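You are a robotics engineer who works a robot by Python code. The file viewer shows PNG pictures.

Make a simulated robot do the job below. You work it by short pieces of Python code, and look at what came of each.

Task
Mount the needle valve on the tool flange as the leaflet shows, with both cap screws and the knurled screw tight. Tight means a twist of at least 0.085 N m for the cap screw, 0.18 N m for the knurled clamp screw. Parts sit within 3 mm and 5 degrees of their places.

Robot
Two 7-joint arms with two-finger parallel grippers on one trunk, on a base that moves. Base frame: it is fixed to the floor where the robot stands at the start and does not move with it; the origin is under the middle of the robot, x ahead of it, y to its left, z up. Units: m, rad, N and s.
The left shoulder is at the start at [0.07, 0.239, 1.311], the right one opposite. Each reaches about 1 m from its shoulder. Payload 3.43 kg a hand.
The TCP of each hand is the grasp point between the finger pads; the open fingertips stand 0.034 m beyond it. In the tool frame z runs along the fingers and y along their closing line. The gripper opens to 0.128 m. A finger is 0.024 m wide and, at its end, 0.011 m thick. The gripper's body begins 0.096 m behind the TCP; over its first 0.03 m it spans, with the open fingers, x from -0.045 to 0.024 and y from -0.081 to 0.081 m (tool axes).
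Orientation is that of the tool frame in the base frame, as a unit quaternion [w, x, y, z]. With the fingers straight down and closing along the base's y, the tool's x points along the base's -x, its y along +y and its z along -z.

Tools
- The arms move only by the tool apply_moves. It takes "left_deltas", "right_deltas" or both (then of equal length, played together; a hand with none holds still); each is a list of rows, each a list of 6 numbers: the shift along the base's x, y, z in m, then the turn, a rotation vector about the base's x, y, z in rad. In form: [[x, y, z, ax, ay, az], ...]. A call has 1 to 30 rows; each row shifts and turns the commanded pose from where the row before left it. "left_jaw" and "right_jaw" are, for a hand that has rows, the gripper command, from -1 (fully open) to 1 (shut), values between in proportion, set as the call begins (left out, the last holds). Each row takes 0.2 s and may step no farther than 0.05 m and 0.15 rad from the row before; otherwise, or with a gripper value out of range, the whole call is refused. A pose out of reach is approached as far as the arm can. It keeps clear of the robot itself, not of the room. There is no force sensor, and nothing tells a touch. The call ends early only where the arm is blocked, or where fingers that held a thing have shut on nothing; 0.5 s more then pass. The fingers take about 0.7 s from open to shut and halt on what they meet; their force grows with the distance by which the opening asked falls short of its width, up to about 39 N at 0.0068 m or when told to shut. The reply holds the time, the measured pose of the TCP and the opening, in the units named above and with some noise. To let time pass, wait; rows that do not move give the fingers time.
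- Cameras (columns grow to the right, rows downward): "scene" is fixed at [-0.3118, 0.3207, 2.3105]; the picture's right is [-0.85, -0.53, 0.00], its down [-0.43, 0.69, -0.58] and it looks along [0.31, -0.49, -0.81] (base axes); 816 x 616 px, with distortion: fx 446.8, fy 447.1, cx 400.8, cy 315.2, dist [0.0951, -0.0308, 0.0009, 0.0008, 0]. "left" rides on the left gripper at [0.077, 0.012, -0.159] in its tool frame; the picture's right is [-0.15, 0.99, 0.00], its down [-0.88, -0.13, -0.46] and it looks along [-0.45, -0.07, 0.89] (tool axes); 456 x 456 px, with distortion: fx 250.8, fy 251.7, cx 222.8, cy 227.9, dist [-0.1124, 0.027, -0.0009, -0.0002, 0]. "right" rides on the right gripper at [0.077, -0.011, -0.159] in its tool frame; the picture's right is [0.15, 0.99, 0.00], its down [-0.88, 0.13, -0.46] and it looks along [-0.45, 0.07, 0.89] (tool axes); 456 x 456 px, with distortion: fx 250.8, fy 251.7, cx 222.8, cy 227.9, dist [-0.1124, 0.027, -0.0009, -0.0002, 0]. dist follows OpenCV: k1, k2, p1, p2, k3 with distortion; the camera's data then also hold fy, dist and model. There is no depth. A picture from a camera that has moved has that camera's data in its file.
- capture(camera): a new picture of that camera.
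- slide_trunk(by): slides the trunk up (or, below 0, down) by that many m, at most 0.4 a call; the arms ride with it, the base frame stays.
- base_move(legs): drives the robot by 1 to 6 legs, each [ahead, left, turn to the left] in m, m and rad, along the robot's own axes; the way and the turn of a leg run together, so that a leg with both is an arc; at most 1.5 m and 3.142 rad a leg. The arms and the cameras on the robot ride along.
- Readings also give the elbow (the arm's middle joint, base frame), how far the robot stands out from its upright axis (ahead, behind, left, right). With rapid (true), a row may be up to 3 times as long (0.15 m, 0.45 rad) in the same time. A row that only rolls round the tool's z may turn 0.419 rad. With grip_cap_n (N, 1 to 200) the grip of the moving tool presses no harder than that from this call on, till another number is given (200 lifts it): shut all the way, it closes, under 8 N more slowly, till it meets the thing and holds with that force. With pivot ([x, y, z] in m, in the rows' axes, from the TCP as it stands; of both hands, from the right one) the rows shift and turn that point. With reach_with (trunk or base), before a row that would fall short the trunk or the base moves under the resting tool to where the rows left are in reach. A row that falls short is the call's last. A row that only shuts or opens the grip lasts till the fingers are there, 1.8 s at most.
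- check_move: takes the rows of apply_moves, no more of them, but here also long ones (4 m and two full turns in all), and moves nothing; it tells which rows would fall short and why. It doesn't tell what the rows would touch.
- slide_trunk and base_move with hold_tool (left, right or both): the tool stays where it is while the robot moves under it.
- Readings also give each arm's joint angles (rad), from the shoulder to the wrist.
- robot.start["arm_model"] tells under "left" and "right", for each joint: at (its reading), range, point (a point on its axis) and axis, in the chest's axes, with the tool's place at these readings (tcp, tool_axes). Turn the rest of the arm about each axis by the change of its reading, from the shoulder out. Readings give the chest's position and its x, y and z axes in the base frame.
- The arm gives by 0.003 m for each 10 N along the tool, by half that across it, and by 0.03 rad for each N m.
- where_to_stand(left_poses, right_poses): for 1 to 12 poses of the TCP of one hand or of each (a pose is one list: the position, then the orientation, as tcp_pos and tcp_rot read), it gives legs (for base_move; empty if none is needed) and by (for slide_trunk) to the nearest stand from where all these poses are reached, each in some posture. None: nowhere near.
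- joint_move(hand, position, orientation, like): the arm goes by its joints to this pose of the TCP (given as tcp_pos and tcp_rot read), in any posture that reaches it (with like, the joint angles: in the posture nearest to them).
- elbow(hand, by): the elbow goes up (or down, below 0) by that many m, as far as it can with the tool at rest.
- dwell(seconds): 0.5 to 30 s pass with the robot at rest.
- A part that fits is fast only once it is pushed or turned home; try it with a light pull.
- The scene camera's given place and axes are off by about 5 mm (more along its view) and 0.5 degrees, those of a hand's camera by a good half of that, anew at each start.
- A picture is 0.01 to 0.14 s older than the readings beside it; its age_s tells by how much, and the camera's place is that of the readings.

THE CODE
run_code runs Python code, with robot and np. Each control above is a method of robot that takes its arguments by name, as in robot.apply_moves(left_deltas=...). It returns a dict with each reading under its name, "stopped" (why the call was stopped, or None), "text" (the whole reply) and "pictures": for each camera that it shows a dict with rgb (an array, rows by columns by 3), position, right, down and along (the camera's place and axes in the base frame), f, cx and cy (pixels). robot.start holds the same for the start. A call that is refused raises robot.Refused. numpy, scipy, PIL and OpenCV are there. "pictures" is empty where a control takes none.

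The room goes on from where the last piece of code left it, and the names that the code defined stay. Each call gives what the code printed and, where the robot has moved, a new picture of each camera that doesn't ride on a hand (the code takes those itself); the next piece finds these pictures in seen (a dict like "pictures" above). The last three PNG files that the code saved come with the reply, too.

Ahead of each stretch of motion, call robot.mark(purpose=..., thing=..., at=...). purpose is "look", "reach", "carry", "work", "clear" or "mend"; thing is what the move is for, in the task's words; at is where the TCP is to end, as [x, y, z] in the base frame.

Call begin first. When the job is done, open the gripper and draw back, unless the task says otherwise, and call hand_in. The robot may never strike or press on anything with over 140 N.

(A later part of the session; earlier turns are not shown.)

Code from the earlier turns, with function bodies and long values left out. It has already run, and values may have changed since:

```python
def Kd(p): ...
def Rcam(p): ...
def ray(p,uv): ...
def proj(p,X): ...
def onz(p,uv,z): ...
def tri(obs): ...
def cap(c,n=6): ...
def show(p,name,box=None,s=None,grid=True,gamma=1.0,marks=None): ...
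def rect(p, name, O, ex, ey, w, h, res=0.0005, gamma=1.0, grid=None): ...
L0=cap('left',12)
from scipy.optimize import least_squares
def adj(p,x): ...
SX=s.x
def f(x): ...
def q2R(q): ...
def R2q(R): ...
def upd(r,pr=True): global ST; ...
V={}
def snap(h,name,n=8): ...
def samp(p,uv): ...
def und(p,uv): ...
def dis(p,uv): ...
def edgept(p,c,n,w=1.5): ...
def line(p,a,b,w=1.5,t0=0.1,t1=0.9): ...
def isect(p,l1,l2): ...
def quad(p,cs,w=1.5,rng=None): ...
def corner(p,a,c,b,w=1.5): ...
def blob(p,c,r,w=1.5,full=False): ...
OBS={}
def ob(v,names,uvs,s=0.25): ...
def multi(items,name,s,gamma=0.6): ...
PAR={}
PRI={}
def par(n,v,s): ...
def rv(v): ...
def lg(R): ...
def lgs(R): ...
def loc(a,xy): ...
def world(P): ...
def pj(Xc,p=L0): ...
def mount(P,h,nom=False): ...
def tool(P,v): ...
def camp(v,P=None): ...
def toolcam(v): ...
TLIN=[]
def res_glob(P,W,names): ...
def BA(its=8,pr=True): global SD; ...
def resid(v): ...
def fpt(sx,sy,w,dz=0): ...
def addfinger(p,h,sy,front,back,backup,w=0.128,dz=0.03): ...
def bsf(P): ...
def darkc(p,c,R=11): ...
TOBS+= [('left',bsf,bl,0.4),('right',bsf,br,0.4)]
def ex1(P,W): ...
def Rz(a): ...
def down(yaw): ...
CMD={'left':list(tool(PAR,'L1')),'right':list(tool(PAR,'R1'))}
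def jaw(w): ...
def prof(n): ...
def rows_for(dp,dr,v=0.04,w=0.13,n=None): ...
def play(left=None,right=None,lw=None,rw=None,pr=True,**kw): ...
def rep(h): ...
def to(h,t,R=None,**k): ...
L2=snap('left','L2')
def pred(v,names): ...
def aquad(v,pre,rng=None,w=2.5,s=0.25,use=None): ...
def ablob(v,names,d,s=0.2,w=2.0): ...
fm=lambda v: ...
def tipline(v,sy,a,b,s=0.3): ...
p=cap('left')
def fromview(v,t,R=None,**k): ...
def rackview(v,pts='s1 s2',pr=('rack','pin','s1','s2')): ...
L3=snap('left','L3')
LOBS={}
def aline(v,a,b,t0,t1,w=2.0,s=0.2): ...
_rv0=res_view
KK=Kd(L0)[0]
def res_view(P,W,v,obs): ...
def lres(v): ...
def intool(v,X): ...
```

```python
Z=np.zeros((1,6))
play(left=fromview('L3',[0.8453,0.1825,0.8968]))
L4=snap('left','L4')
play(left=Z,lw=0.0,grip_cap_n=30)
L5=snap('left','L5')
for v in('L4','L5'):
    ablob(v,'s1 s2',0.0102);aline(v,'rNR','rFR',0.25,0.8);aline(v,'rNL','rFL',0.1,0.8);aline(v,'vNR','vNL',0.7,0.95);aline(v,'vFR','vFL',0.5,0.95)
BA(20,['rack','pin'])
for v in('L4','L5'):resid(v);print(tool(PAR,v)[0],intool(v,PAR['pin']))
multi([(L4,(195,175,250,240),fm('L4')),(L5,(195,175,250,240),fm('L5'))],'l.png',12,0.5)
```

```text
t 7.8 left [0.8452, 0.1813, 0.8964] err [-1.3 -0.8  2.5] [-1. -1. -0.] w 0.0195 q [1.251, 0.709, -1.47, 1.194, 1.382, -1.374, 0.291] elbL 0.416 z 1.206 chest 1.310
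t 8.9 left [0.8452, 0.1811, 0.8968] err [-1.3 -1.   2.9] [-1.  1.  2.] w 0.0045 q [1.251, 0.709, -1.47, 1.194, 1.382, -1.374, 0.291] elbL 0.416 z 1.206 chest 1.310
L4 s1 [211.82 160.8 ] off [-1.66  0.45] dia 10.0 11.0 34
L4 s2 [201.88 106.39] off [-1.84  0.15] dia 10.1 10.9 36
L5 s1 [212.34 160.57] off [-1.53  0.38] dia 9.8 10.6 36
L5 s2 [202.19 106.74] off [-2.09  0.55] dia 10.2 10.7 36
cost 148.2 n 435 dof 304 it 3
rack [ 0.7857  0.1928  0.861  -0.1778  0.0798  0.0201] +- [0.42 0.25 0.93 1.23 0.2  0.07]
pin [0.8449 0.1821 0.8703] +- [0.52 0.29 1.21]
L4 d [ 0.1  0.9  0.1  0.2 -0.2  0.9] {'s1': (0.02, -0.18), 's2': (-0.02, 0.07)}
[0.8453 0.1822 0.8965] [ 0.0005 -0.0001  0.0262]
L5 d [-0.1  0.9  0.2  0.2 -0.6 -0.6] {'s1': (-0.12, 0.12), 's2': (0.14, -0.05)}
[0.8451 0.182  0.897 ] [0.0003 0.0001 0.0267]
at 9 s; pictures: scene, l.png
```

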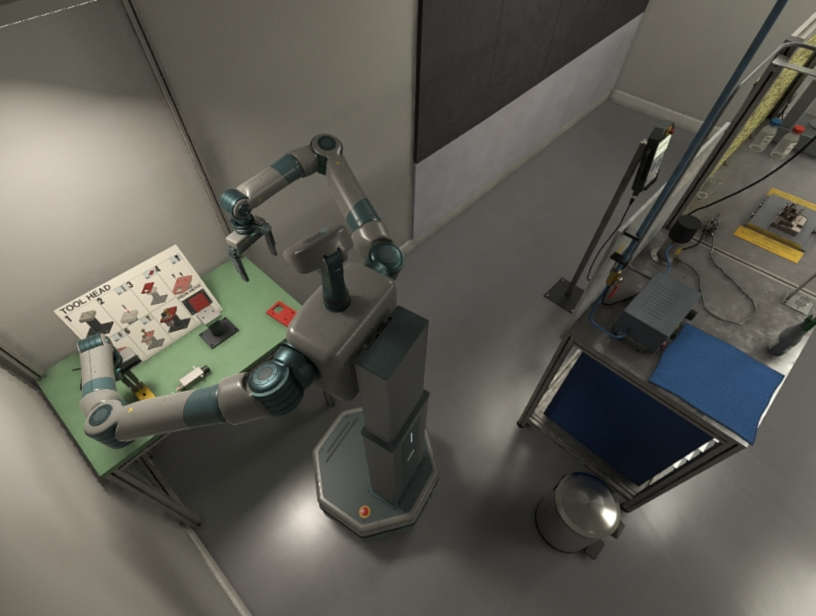

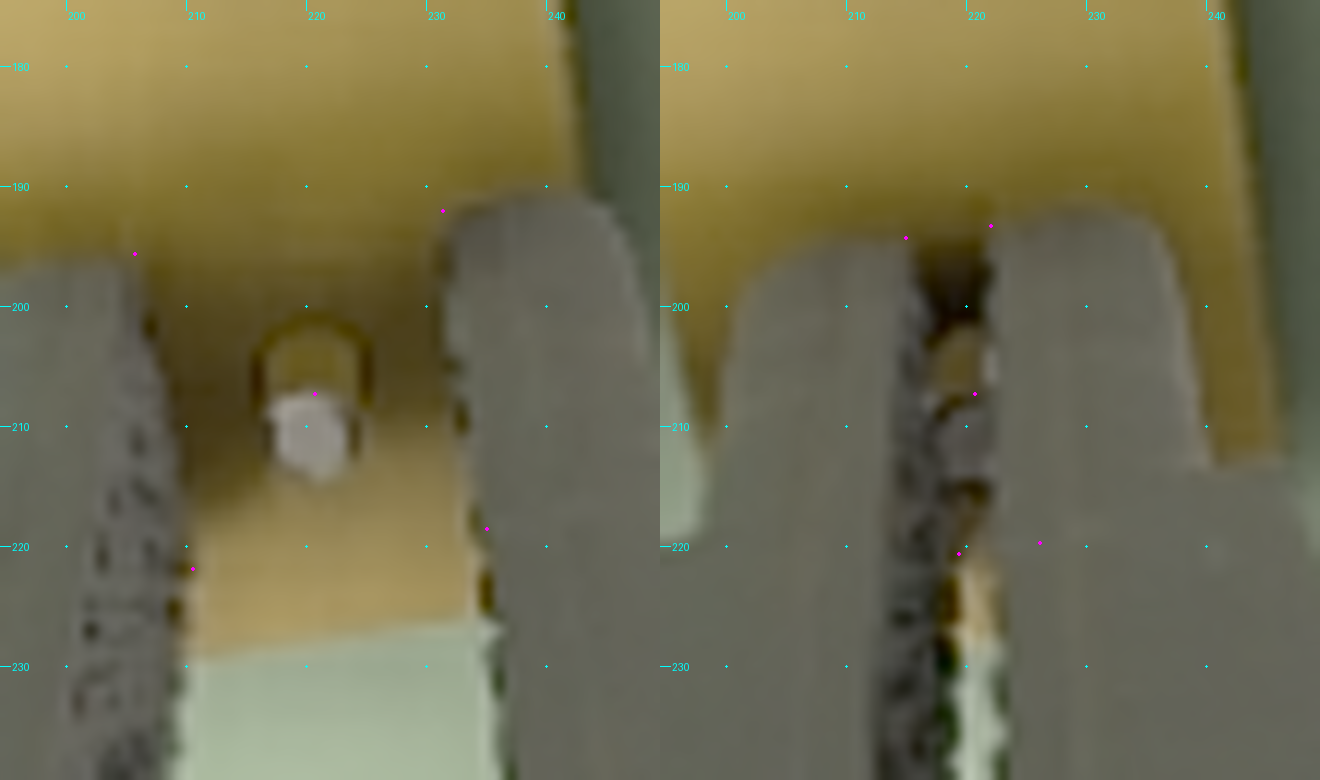

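```python
def path(pts,dr=(0,0,0),v=0.04,w=0.13,blend=0.04,rot=(0,1),ramp=3.0):
    # rows along a polyline with rounded corners
    pts=[np.array(p,float) for p in pts];C=[pts[0]]
    for a,b,c in zip(pts,pts[1:],pts[2:]):
        d1=min(blend,0.5*np.linalg.norm(b-a));d2=min(blend,0.5*np.linalg.norm(c-b))
        p0=b+(a-b)/np.linalg.norm(a-b)*d1;p2=b+(c-b)/np.linalg.norm(c-b)*d2
        C+=[(1-t)**2*p0+2*t*(1-t)*b+t*t*p2 for t in np.linspace(0,1,20)]
    C=np.array(C+[pts[-1]]);s=np.r_[0,np.cumsum(np.linalg.norm(np.diff(C,axis=0),axis=1))];n=2
    while True:
        ww=np.minimum(1,np.minimum(np.arange(n)+1,n-np.arange(n))/ramp);u=np.r_[0,np.cumsum(ww)/ww.sum()]
        Pn=np.stack([np.interp(u*s[-1],s,C[:,i]) for i in range(3)],1);a=np.clip((u-rot[0])/(rot[1]-rot[0]),0,1)
        rows=np.c_[np.diff(Pn,axis=0),np.outer(np.diff(a),dr)]
        if np.linalg.norm(rows[:,:3],axis=1).max()<=v and np.linalg.norm(rows[:,3:],axis=1).max()<=w:return rows
        n+=1
t0=tool(PAR,'L5')[0];hP=world(PAR)['hP'];print(hP)
robot.mark(purpose='carry',thing='dowel pin',at=[hP[0],hP[1],1.0])
rows=path([t0,t0+[0,0,0.07],[0.83,0.03,1.05],[hP[0],hP[1],1.06],[hP[0],hP[1],1.035]]);print(len(rows))
play(left=rows)
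L6=snap('left','L6');R2=snap('right','R2')
show(L6,'l.png',(100,80,340,280),5,gamma=0.8,marks=pred('L6','fNR fNL fFL fFR hL hR hP bNL bNR bFL bFR'));show(R2,'r.png',(260,220,350,310),10,gamma=0.8,marks=pred('R2','hR hP'))
```

```text
[ 0.8158 -0.1373  0.9645]
13
t 12.8 left [0.8156, -0.1378, 1.0323] err [-1.7 -0.6  0.5] [-2.  3. -0.] w 0.0045 q [1.435, 0.283, -1.445, 1.372, 1.421, -1.625, 0.876] elbL 0.269 z 1.255 chest 1.309
at 13 s; pictures: scene, l.png, r.png
```

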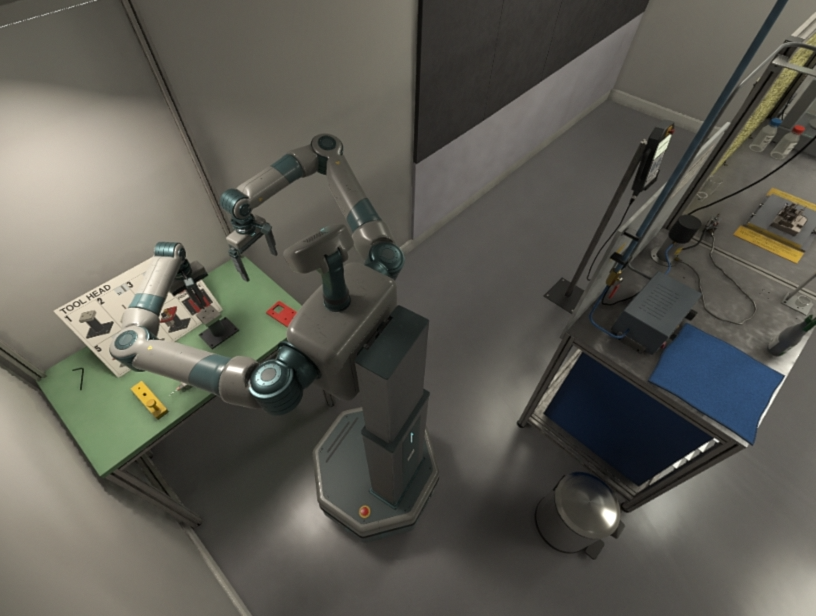

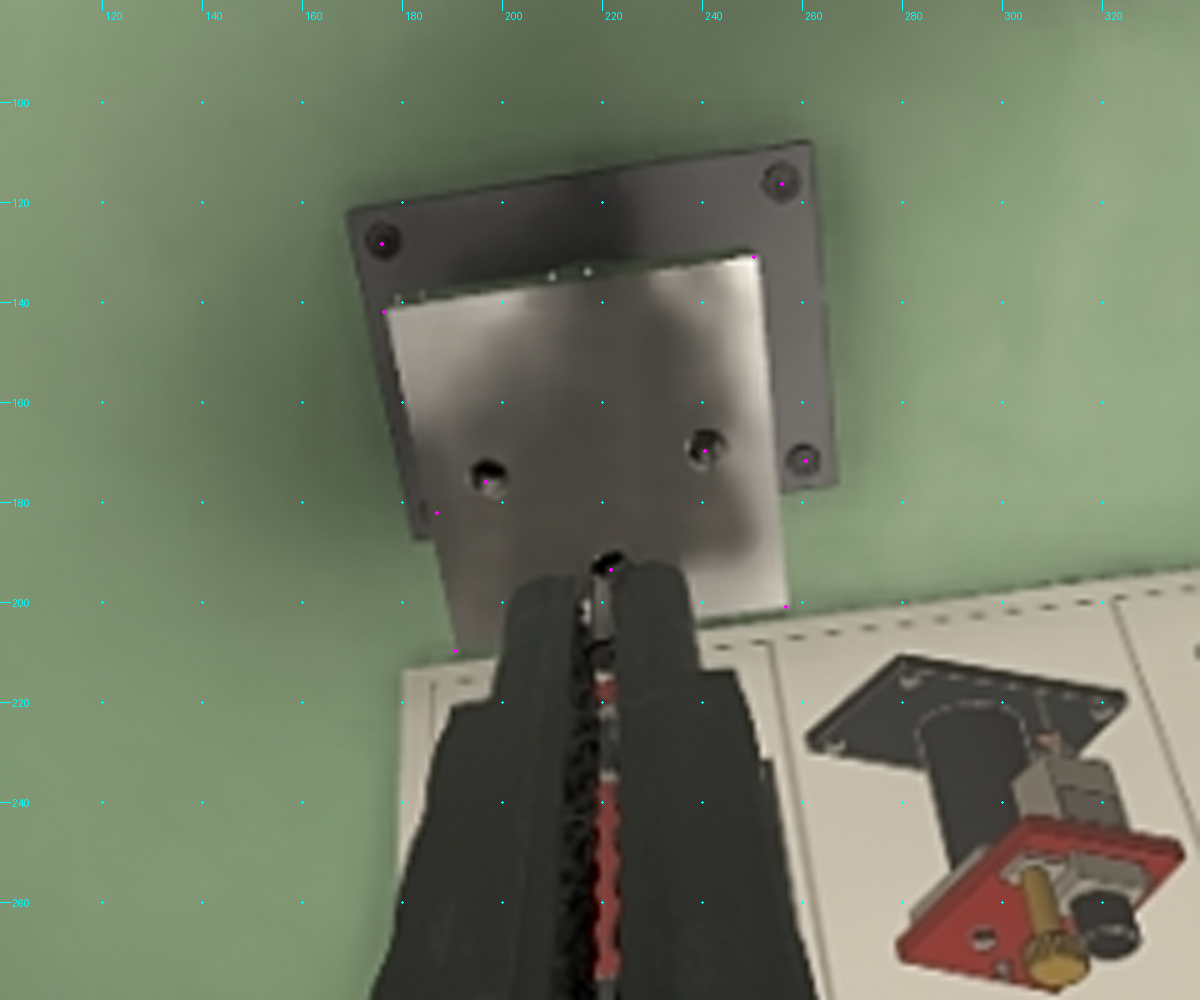

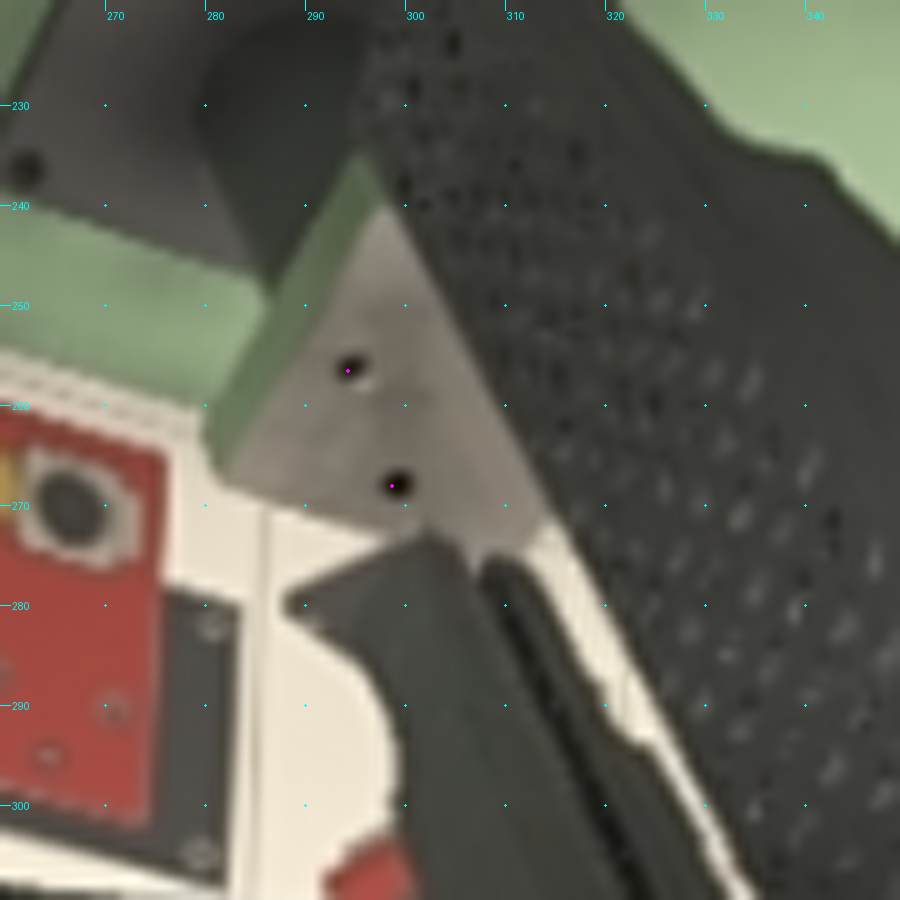

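```python
def flangeview(v,far=True):
    aline(v,'fNR','fNL',0.03,0.3);aline(v,'fNR','fNL',0.72,0.97);aline(v,'fNR','fFR',0.03,0.45);aline(v,'fNR','fFR',0.75,0.97);aline(v,'fNL','fFL',0.03,0.97)
    if far:aline(v,'fFR','fFL',0.85,0.98)
flangeview('L6');ablob('L6','bNL bNR bFL',0.009,0.3);ablob('L6','hL hR',0.007,0.35)
ablob('R2','hR hP',0.0065,0.4);ablob('R2','pP pR pL pK',0.007,0.2);ablob('R2','bNR bFR',0.009,0.4)
BA(20,['fing','mleft','flange','bolts']);resid('L6');lres('L6');resid('R2')
print(tool(PAR,'L6'),intool('L6',world(PAR)['hP']))
axis=lambda v,zs:proj(toolcam(v),[[0,0,z] for z in zs])
t,R=tool(PAR,'L6')
multi([(L5,(205,185,237,225),axis('L5',[0.0265,0.0465,0.0505])),(L6,(205,185,237,225),axis('L6',[0.0265,0.0465,0.0505]))],'l.png',20,0.5)
show(R2,'r.png',(280,250,320,290),22,gamma=0.8,marks=proj(camp('R2'),[t+R@[0,0,z] for z in (0.034,0.0465,0.0505)]+[t+R@fpt(sx,sy,0.0045)(PAR) for sx in(-1,1) for sy in(-1,1)]))
Sx=adj(cap('scene'),SX);show(Sx,'s.png',(185,285,230,330),20,marks=proj(Sx,[t+R@[0,0,z] for z in (0.034,0.0505)]))
```

```text
L6 bNL [255.82 116.  ] off [-0.16 -0.24] dia 9.7 10.2 34
L6 bNR [176.14 127.59] off [ 0.26 -0.74] dia 9.1 9.6 36
L6 bFL [260.25 171.59] off [-0.42 -0.21] dia 9.1 9.7 33
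L6 hL [241.13 169.08] off [ 0.63 -0.6 ] dia 6.4 7.2 32
L6 hR [197.23 174.92] off [ 0.45 -0.91] dia 6.1 6.9 36
R2 hR [294.66 256.31] off [ 0.32 -0.31] dia 3.9 4.9 36
R2 hP [299.31 267.98] off [ 0.61 -0.16] dia 4.9 5.3 36
R2 pP [211.86 121.42] off [0.59 0.17] dia 7.1 7.4 36
R2 pR [199.14 129.9 ] off [0.52 0.08] dia 7.3 8.0 36
R2 pL [220.15 134.61] off [0.55 0.06] dia 7.9 8.1 36
R2 pK [218.15 166.56] off [0.51 0.02] dia 6.9 7.3 36
R2 bNR [275.96 208.65] off [ 0.32 -0.3 ] dia 8.9 9.4 36
R2 bFR [261.87 237.02] off [0.11 0.17] dia 7.8 11.4 35
cost 167.8 n 497 dof 354 it 2
fing [ 0.0338  0.0116 -0.      0.0006] +- [0.49 0.1  0.2  0.16]
mleft [-0.0008 -0.0002  0.0034 -0.0073  0.0031 -0.002 ] +- [0.42 0.3  0.75 1.07 1.46 1.13]
flange [ 0.7961 -0.1331  0.9647 -0.2077  0.0319  0.0322  0.0321  0.02    0.02    0.0001] +- [0.41 0.29 0.81 1.81 0.17 0.2  0.1  0.12 0.2  0.21]
bolts [-0.0002 -0.0002  0.8502  0.036   0.0512] +- [0.28 0.21 0.9  0.17 0.18]
L6 d [ 0.  -0.4  0.1  0.5 -0.7  1.1] {'bNL': (0.1, -0.04), 'bNR': (-0.02, 0.17), 'bFL': (0.2, 0.07), 'hL': (-0.21, 0.23), 'hR': (-0.12, 0.42)}
L6 lines [-0.1 -0.6 -1.  -0.1 -0.7  0.2  0.3 -0.4 -0.1 -0.  -0.  -0.8]
R2 d [-0.1 -0.5  0.6 -0.4  0.1 -0.4] {'hR': (0.1, 0.18), 'hP': (-0.21, 0.07), 'pP': (-0.07, -0.05), 'pR': (0.0, -0.0), 'pL': (-0.02, 0.01), 'pK': (-0.02, 0.01), 'bNR': (0.05, 0.14), 'bFR': (0.19, -0.29)}
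(array([ 0.8156, -0.1382,  1.0324]), array([[-0.9802,  0.198 ,  0.0004],
       [ 0.198 ,  0.9802, -0.0035],
       [-0.001 , -0.0034, -1.    ]])) [0.0002 0.0012 0.0678]
at 13 s; pictures: l.png, r.png, s.png
```

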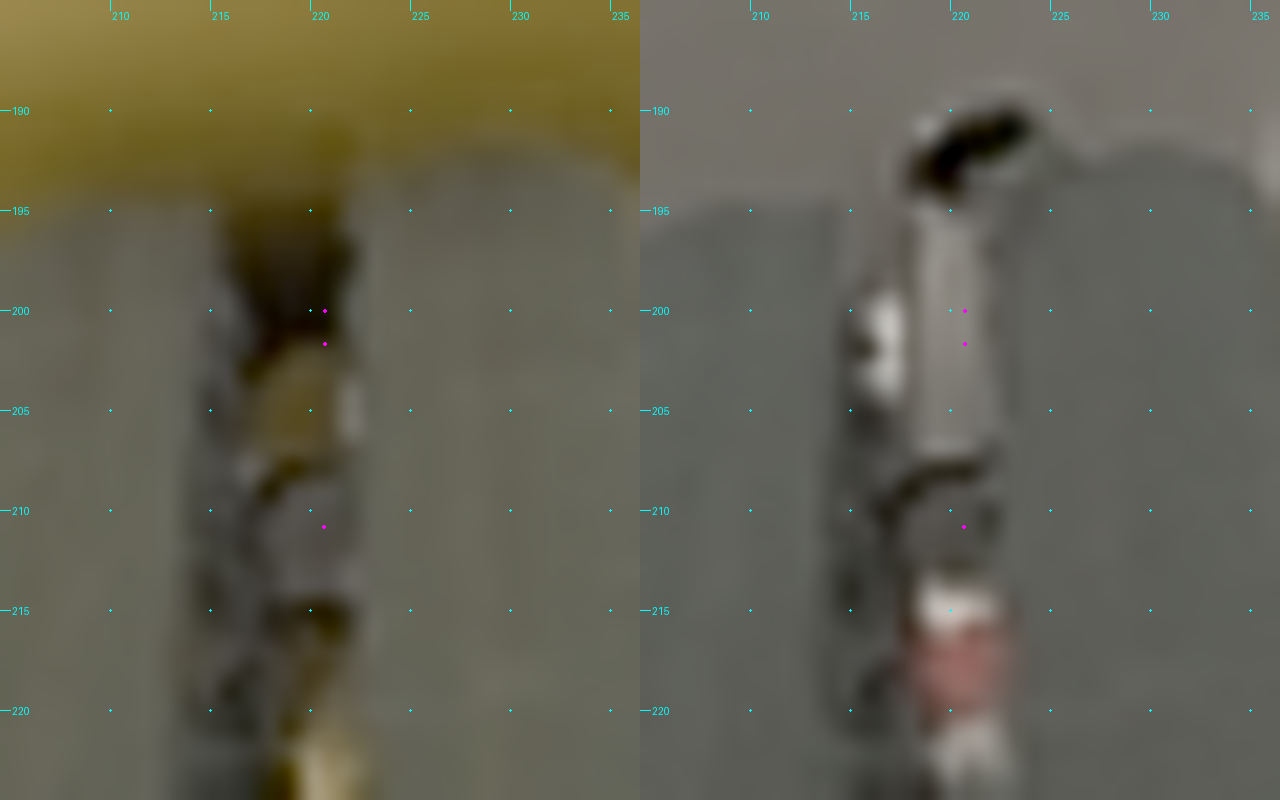

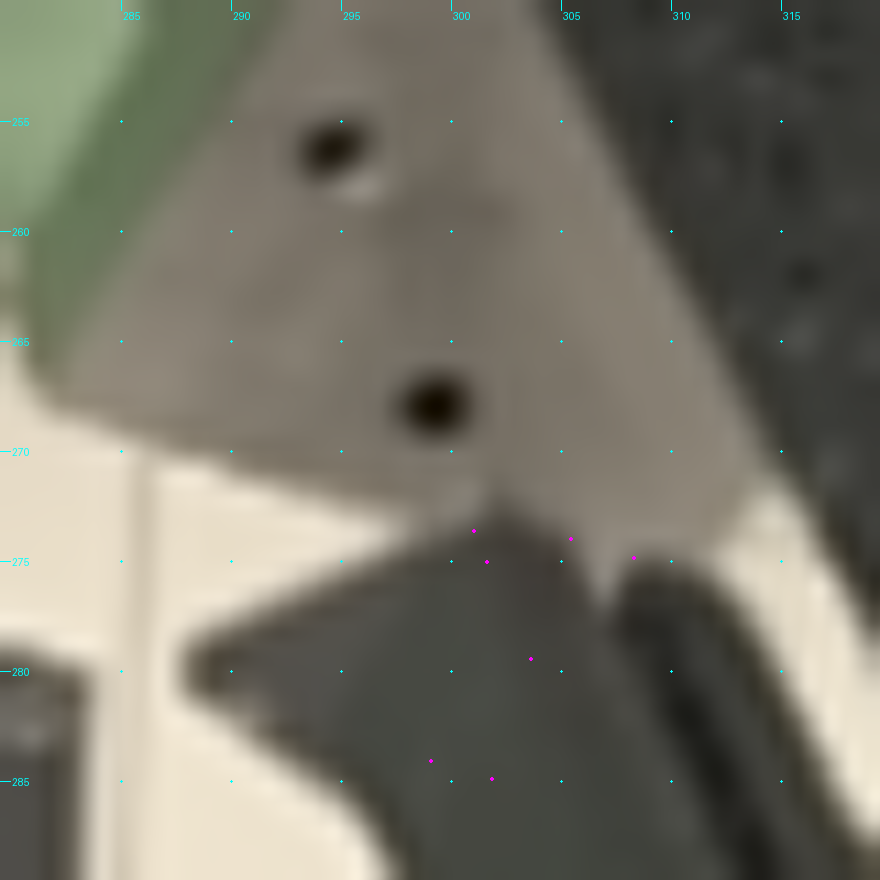

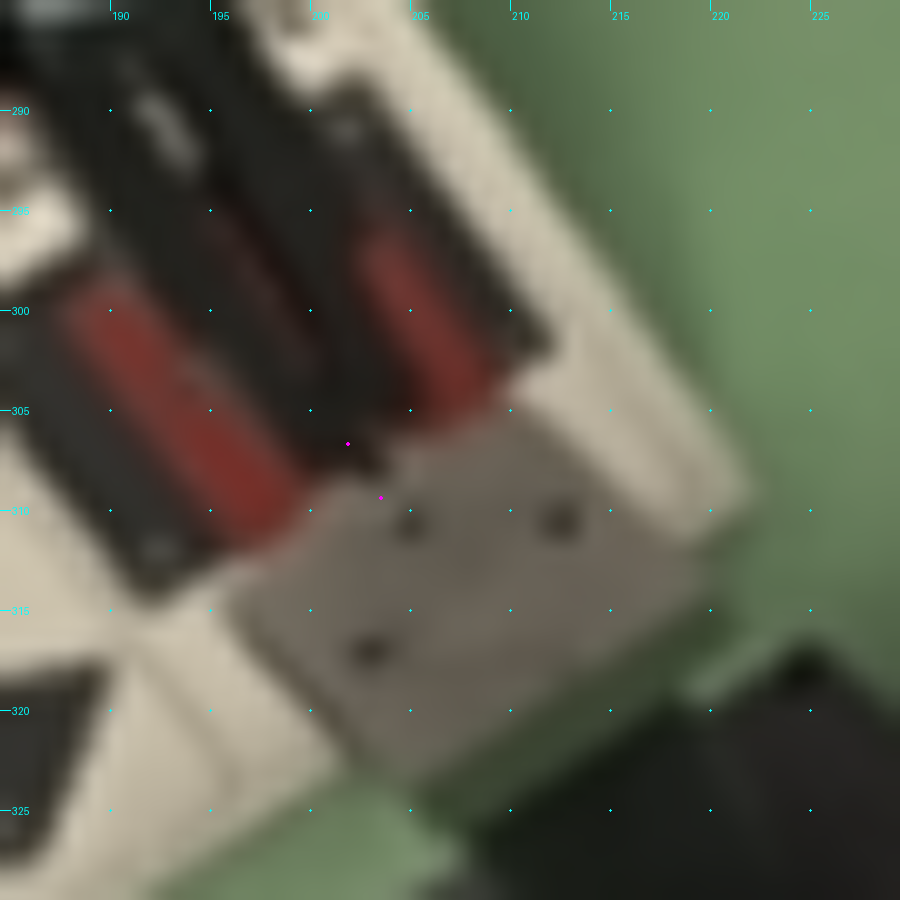

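```python
def put(v,ptool,X,R=None,**k):
    # rows that take the tool-frame point ptool to X, from the pose measured in view v
    t0,R0_=tool(PAR,v);R1_=R0_ if R is None else R
    return rows_for(np.array(X)-R1_@np.array(ptool)-t0,lg(R1_@R0_.T),**k)
hP=world(PAR)['hP'];tip=[0.0001,0,0.0555]
play(left=put('L6',tip,hP+[0,0,0.003],n=2))
L7=snap('left','L7');flangeview('L7');ablob('L7','bNL bNR',0.0095,0.3);ablob('L7','hL hR',0.007,0.35)
BA(20,['flange']);resid('L7');lres('L7');print(tool(PAR,'L7')[0],intool('L7',world(PAR)['hP']))
show(L7,'l.png',(170,125,275,225),10,gamma=0.7,marks=pred('L7','fNR fNL fFL fFR hL hR hP'))
```

```text
t 13.9 left [0.8158, -0.1352, 1.0237] err [-1.7  0.8  1.2] [-3.  1. -0.] w 0.0045 q [1.422, 0.286, -1.449, 1.372, 1.412, -1.614, 0.871] elbL 0.275 z 1.249 chest 1.309
Traceback (most recent call last):
  File "code19", line 3, in flangeview
    aline(v,'fNR','fNL',0.03,0.3);aline(v,'fNR','fNL',0.72,0.97);aline(v,'fNR','fFR',0.03,0.45);aline(v,'fNR','fFR',0.75,0.97);aline(v,'fNL','fFL',0.03,0.97)
    ~~~~~^^^^^^^^^^^^^^^^^^^^^^^^
  File "code16", line 4, in aline
    W=world(PAR);c=camp(v);A,B=proj(c,[W[a]+t0*(W[b]-W[a]),W[a]+t1*(W[b]-W[a])])
                   ~~~~^^^
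  File "code11", line 46, in camp
    P=P or PAR;t,R=tool(P,v);mt,mR=mount(P,V[v]['hand']);q=dict(V[v]);q['position']=t+R@mt;q['right'],q['down'],q['along']=(R@mR).T;q['t']=t;q['R']=R;return q
                   ~~~~^^^^^
  File "code11", line 44, in tool
    d=P['v_'+v];return V[v]['t']+d[:3],rv(d[3:])@V[v]['R']
      ~^^^^^^^^
KeyError: 'v_L7'
at 14 s; pictures: scene
```

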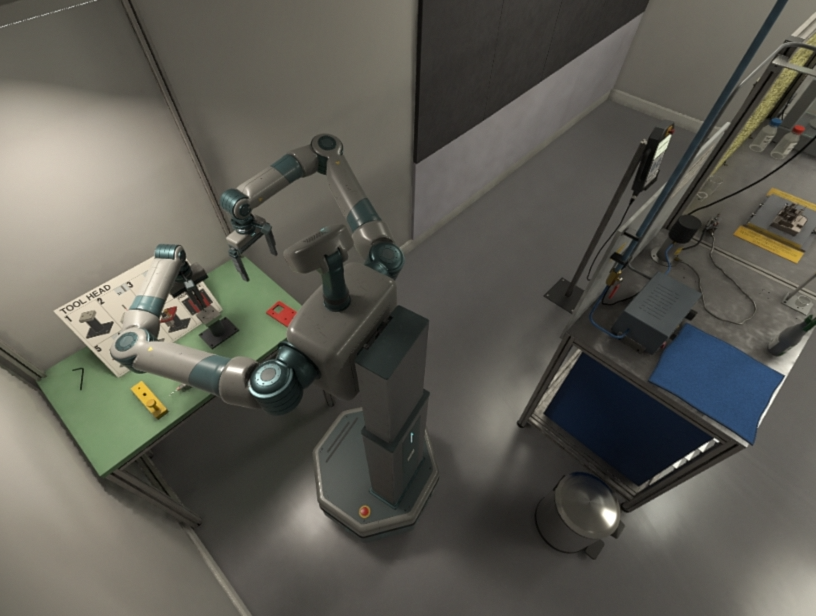

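```python
_snap0=snap
def snap(h,name,n=8):
    p=_snap0(h,name,n);PAR['v_'+name]=np.zeros(6);p['cmd']=[CMD[h][0].copy(),CMD[h][1].copy()];return p
PAR['v_L7']=np.zeros(6)
ablob('L7','bNL bNR',0.0095,0.3);ablob('L7','hL hR',0.007,0.35);BA(5,[]);flangeview('L7')
BA(20,['flange']);resid('L7');lres('L7');print(tool(PAR,'L7')[0],intool('L7',world(PAR)['hP']))
show(L7,'l.png',(170,125,275,225),10,gamma=0.7,marks=pred('L7','fNR fNL fFL fFR hL hR hP'))
p=cap('right');show(p,'r.png',(280,250,320,290),22,gamma=0.8)
```

```text
L7 bNL [254.55 116.61] off [ 0.09 -0.15] dia 9.8 10.0 36
L7 bNR [173.28 128.64] off [ 0.57 -0.36] dia 9.4 9.8 36
L7 hL [238.89 172.03] off [ 0.58 -0.58] dia 6.6 7.4 36
L7 hR [193.64 178.66] off [ 0.62 -0.24] dia 6.8 7.6 36
cost 174.2 n 517 dof 368 it 2
cost 181.1 n 529 dof 380 it 2
flange [ 0.7962 -0.1331  0.9646 -0.2085  0.0319  0.0321  0.0321  0.02    0.02    0.0001] +- [0.39 0.26 0.8  1.52 0.15 0.17 0.08 0.11 0.2  0.21]
L7 d [ 0.1 -0.3  0.7  0.4 -0.1  0.7] {'bNL': (0.03, -0.02), 'bNR': (-0.21, 0.02), 'hL': (-0.33, 0.14), 'hR': (-0.3, -0.27)}
L7 lines [ 0.7  0.4  1.7  0.1 -0.3 -0.5  0.2 -0.2  0.4 -0.6  0.5  0.2]
[ 0.8159 -0.1355  1.0244] [ 0.     -0.0015  0.0598]
at 14 s; pictures: l.png, r.png
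```

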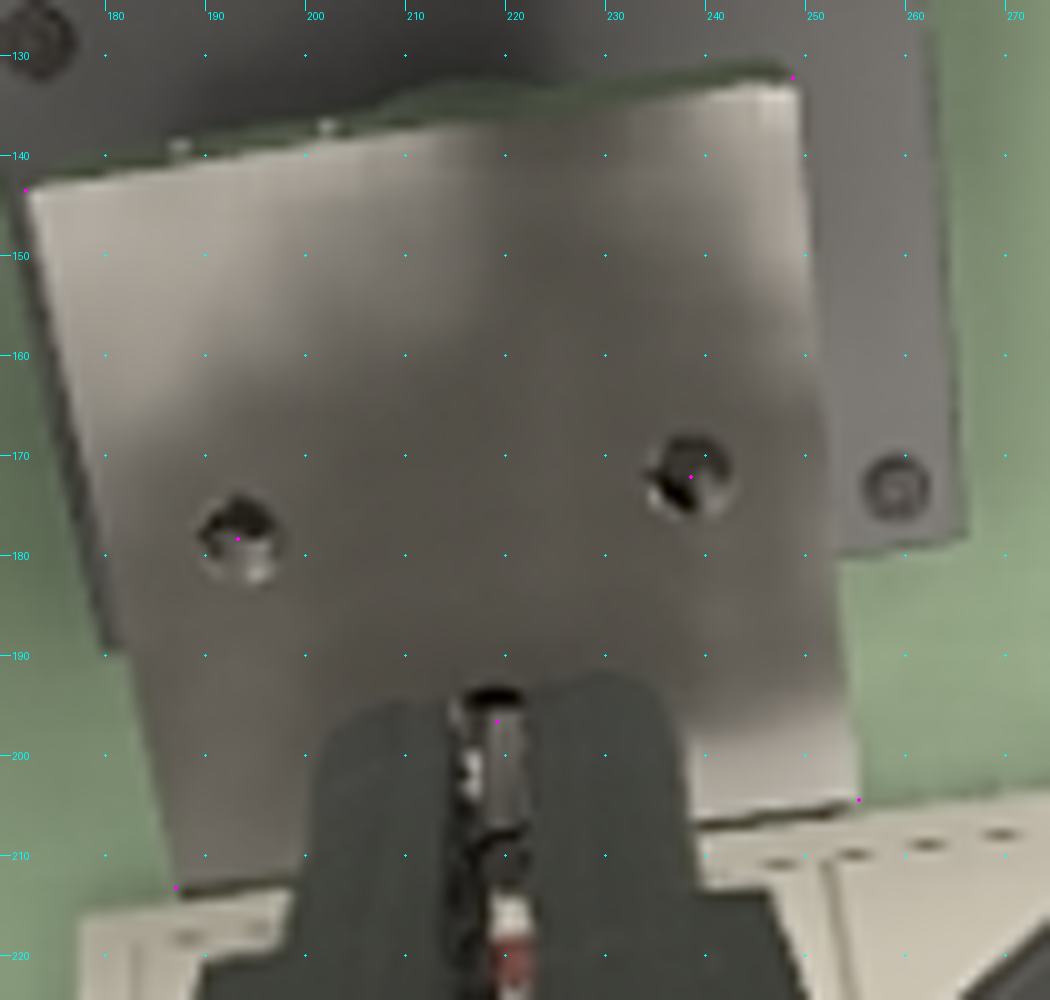

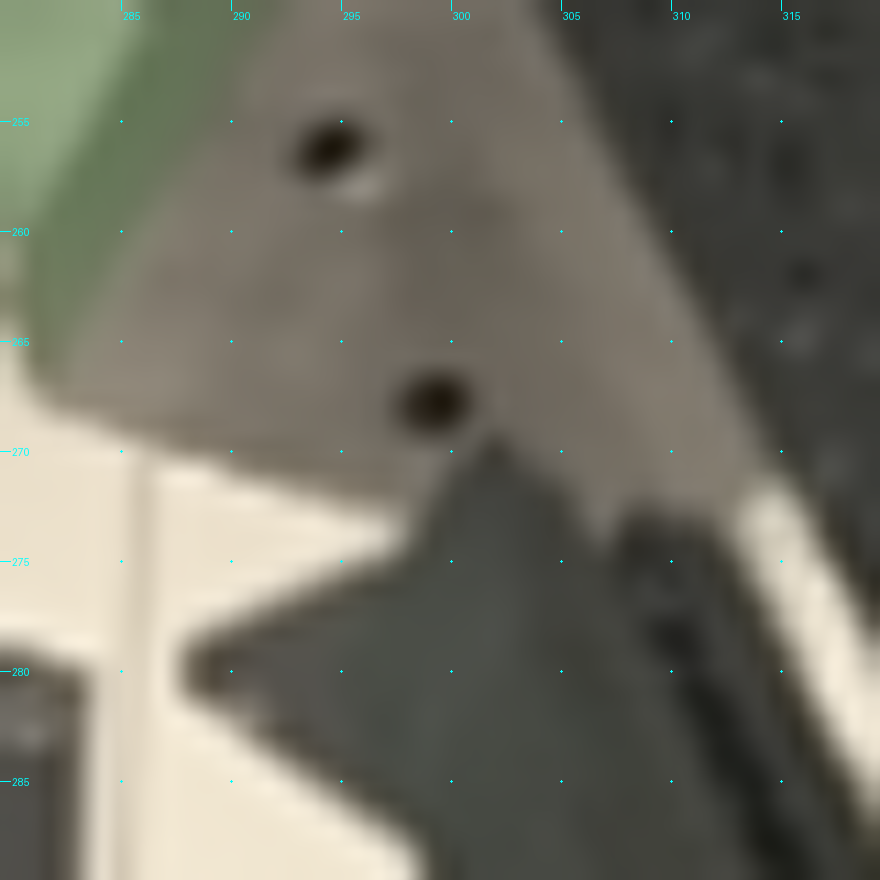

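```python
def locate(v):
    W=world(PAR);obs=[(k[1],)+OBS[k] for k in OBS if k[0]==v]
    def f(d):
        P=dict(PAR);P['v_'+v]=d;return res_view(P,W,v,obs)
    s=least_squares(f,PAR['v_'+v],x_scale=1e-3,diff_step=None);PAR['v_'+v]=s.x
    return 2*s.cost
import io,contextlib
def quiet(f,*a,**k):
    with contextlib.redirect_stdout(io.StringIO()):return f(*a,**k)
def fl(v):
    p=snap('left',v);quiet(ablob,v,'bNL bNR',0.0095,0.3);quiet(ablob,v,'hL hR',0.007,0.35);locate(v)
    aline(v,'fNR','fNL',0.03,0.3);aline(v,'fNR','fNL',0.72,0.97);aline(v,'fNR','fFR',0.03,0.45);aline(v,'fNR','fFR',0.75,0.97);aline(v,'fNL','fFL',0.03,0.97)
    c=locate(v);t=tool(PAR,v)[0];print(v,'cost %.1f'%c,t,'err',np.round((t-p['cmd'][0])*1000,1),'hole in tool',np.round(1000*intool(v,world(PAR)['hP']),1));return p
hP=world(PAR)['hP']
play(left=put('L7',tip,hP+[0,0,0.0008],n=2))
L8=fl('L8');show(L8,'l.png',(170,125,275,225),10,gamma=0.7,marks=pred('L8','fNR fNL fFL fFR hL hR hP'))
```

```text
t 14.8 left [0.8151, -0.1368, 1.0202] err [-2.2  0.7  1.1] [-2.  3. -0.] w 0.0045 q [1.417, 0.283, -1.45, 1.368, 1.407, -1.611, 0.873] elbL 0.272 z 1.252 chest 1.309
L8 cost 12.4 [ 0.8154 -0.1373  1.0206] err [-1.9  0.2  1.5] hole in tool [-0.3  0.5 56. ]
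at 15 s; pictures: scene, l.png
```

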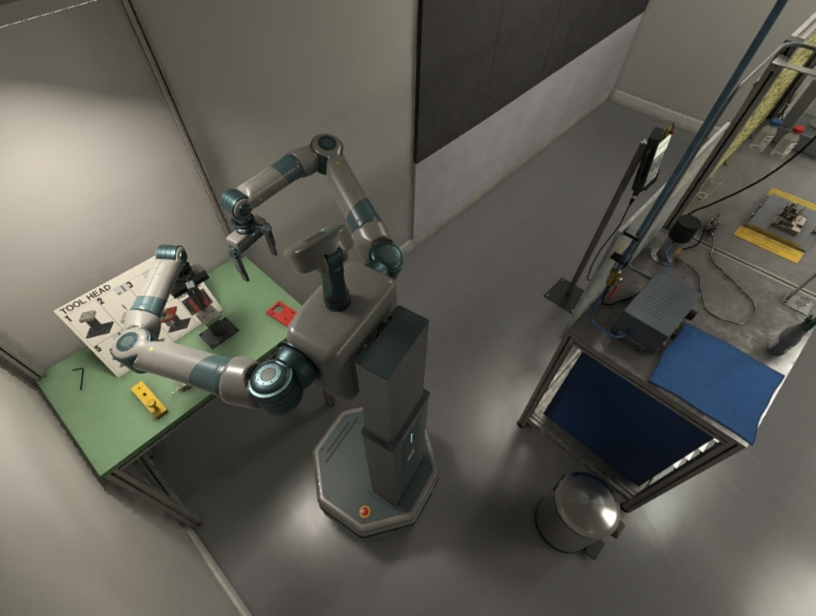

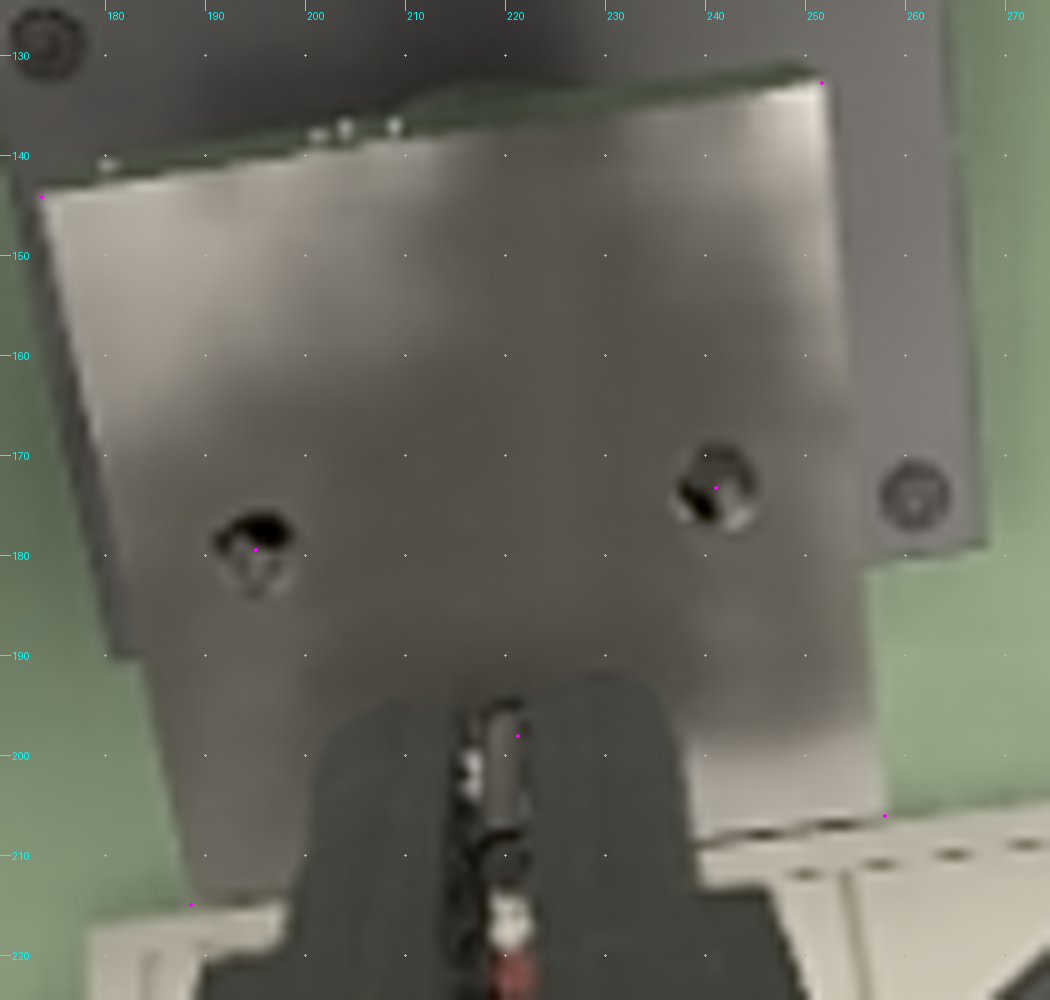

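```python
robot.mark(purpose='work',thing='dowel pin',at=[hP[0],hP[1],1.0])
play(left=np.array([[0.0003,0.0003,-0.0015,0,0,0],[0,0,-0.0025,0,0,0],[0,0,-0.003,0,0,0]]))
L9=fl('L9');multi([(L8,(205,185,237,225),axis('L8',[0.0265])),(L9,(205,185,237,225),axis('L9',[0.0265]))],'l.png',20,0.5)
```

```text
t 15.7 left [0.8159, -0.1364, 1.0127] err [-1.7  0.8  0.6] [-3.  1. -0.] w 0.0045 q [1.407, 0.283, -1.454, 1.365, 1.398, -1.6, 0.869] elbL 0.271 z 1.246 chest 1.309
L9 cost 12.5 [ 0.8162 -0.1371  1.0129] err [-1.4  0.1  0.8] hole in tool [ 0.6  0.1 48.2]
at 16 s; pictures: scene, l.png
```

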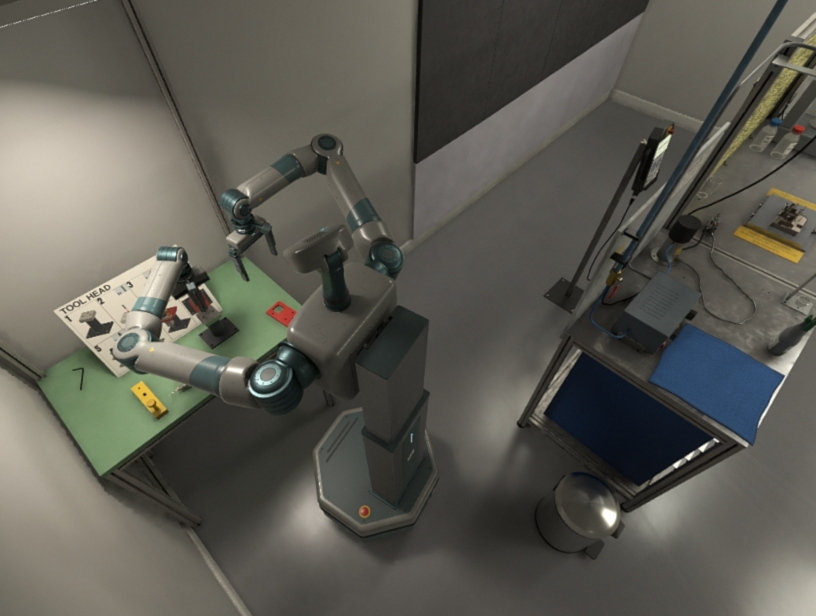

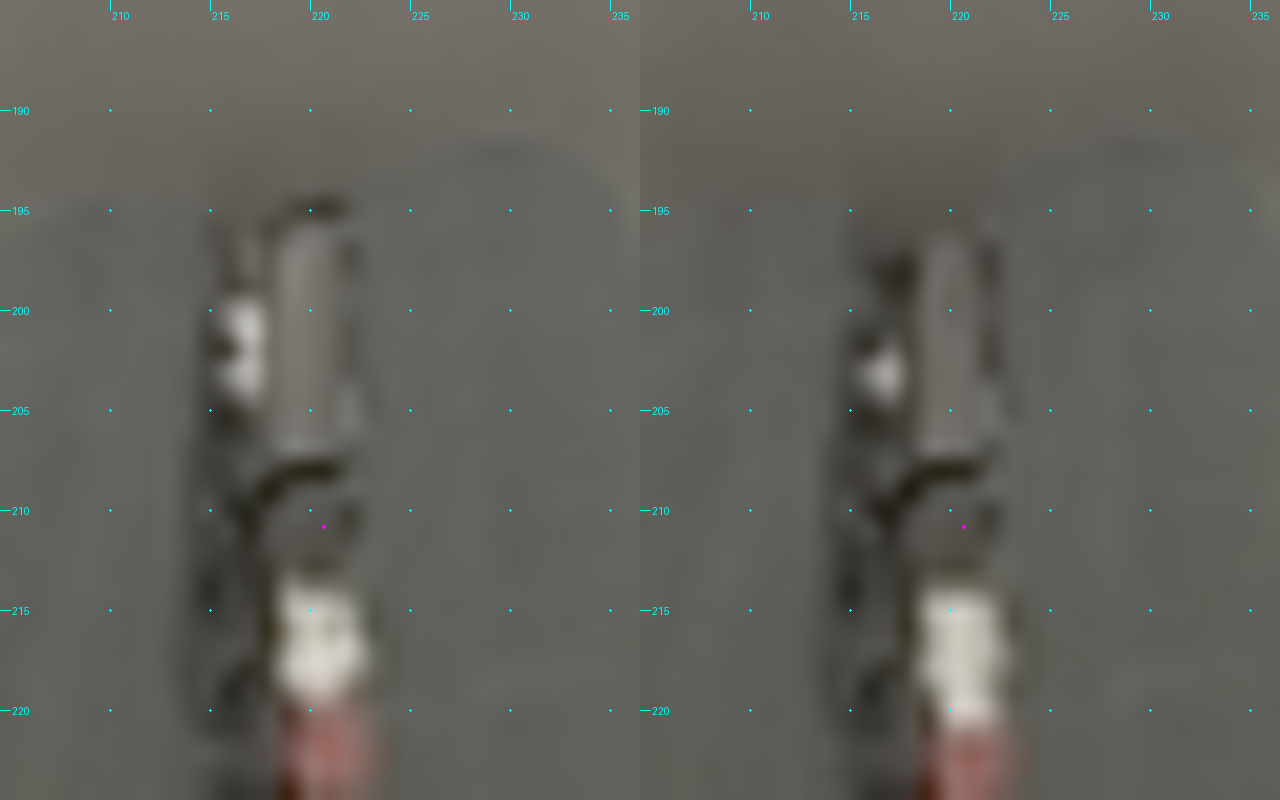

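```python
play(left=rows_for([-0.0003,0,-0.010],[0,0,0],n=4))
L10=fl('L10');multi([(L9,(205,185,237,225),axis('L8',[0.0265])),(L10,(205,185,237,225),axis('L9',[0.0265]))],'l.png',20,0.5)
```

```text
t 16.8 left [0.8162, -0.1365, 1.0057] err [-1.1  0.7  3.6] [-1.  1.  2.] w 0.0045 q [1.407, 0.281, -1.475, 1.356, 1.401, -1.58, 0.866] elbL 0.269 z 1.243 chest 1.310
L10 cost 7.1 [ 0.8162 -0.1372  1.0056] err [-1.1 -0.   3.5] hole in tool [ 0.5  0.  40.9]
at 17 s; pictures: scene, l.png
```

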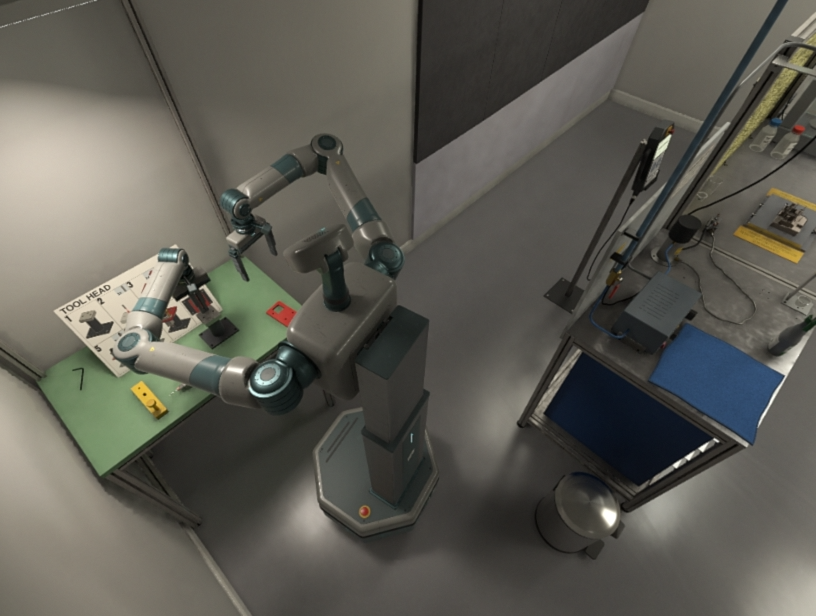

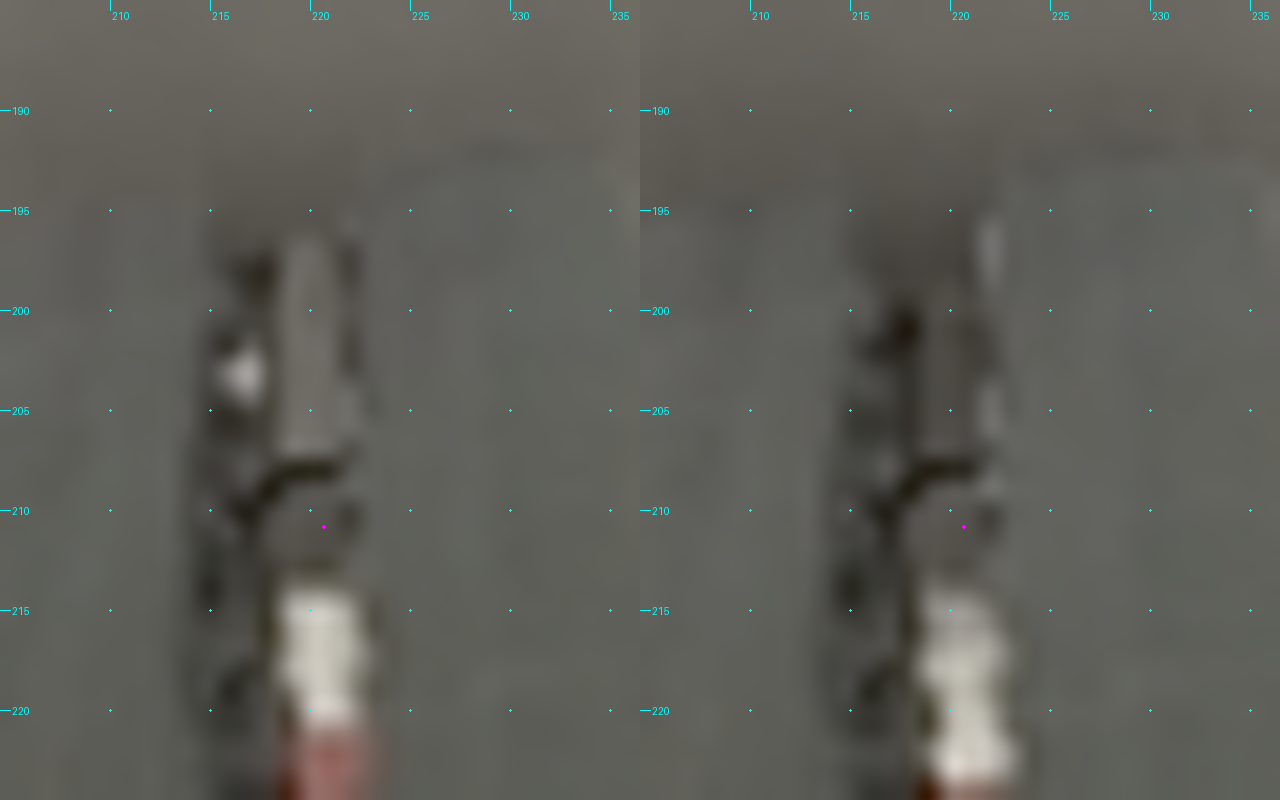

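```python
play(left=rows_for([0,0,-0.005],[0,0,0],n=3))
L11=fl('L11');multi([(L10,(205,185,237,225),axis('L8',[0.0265])),(L11,(205,185,237,225),axis('L9',[0.0265]))],'l.png',20,0.5)
```

```text
t 17.5 left [0.8162, -0.1365, 1.0057] err [-1.1  0.7  8.6] [-3. -1.  2.] w 0.0045 q [1.405, 0.281, -1.473, 1.353, 1.4, -1.578, 0.862] elbL 0.269 z 1.243 chest 1.311
L11 cost 8.3 [ 0.816  -0.1371  1.0054] err [-1.2  0.   8.3] hole in tool [ 0.5  0.1 40.8]
at 18 s; pictures: scene, l.png
```

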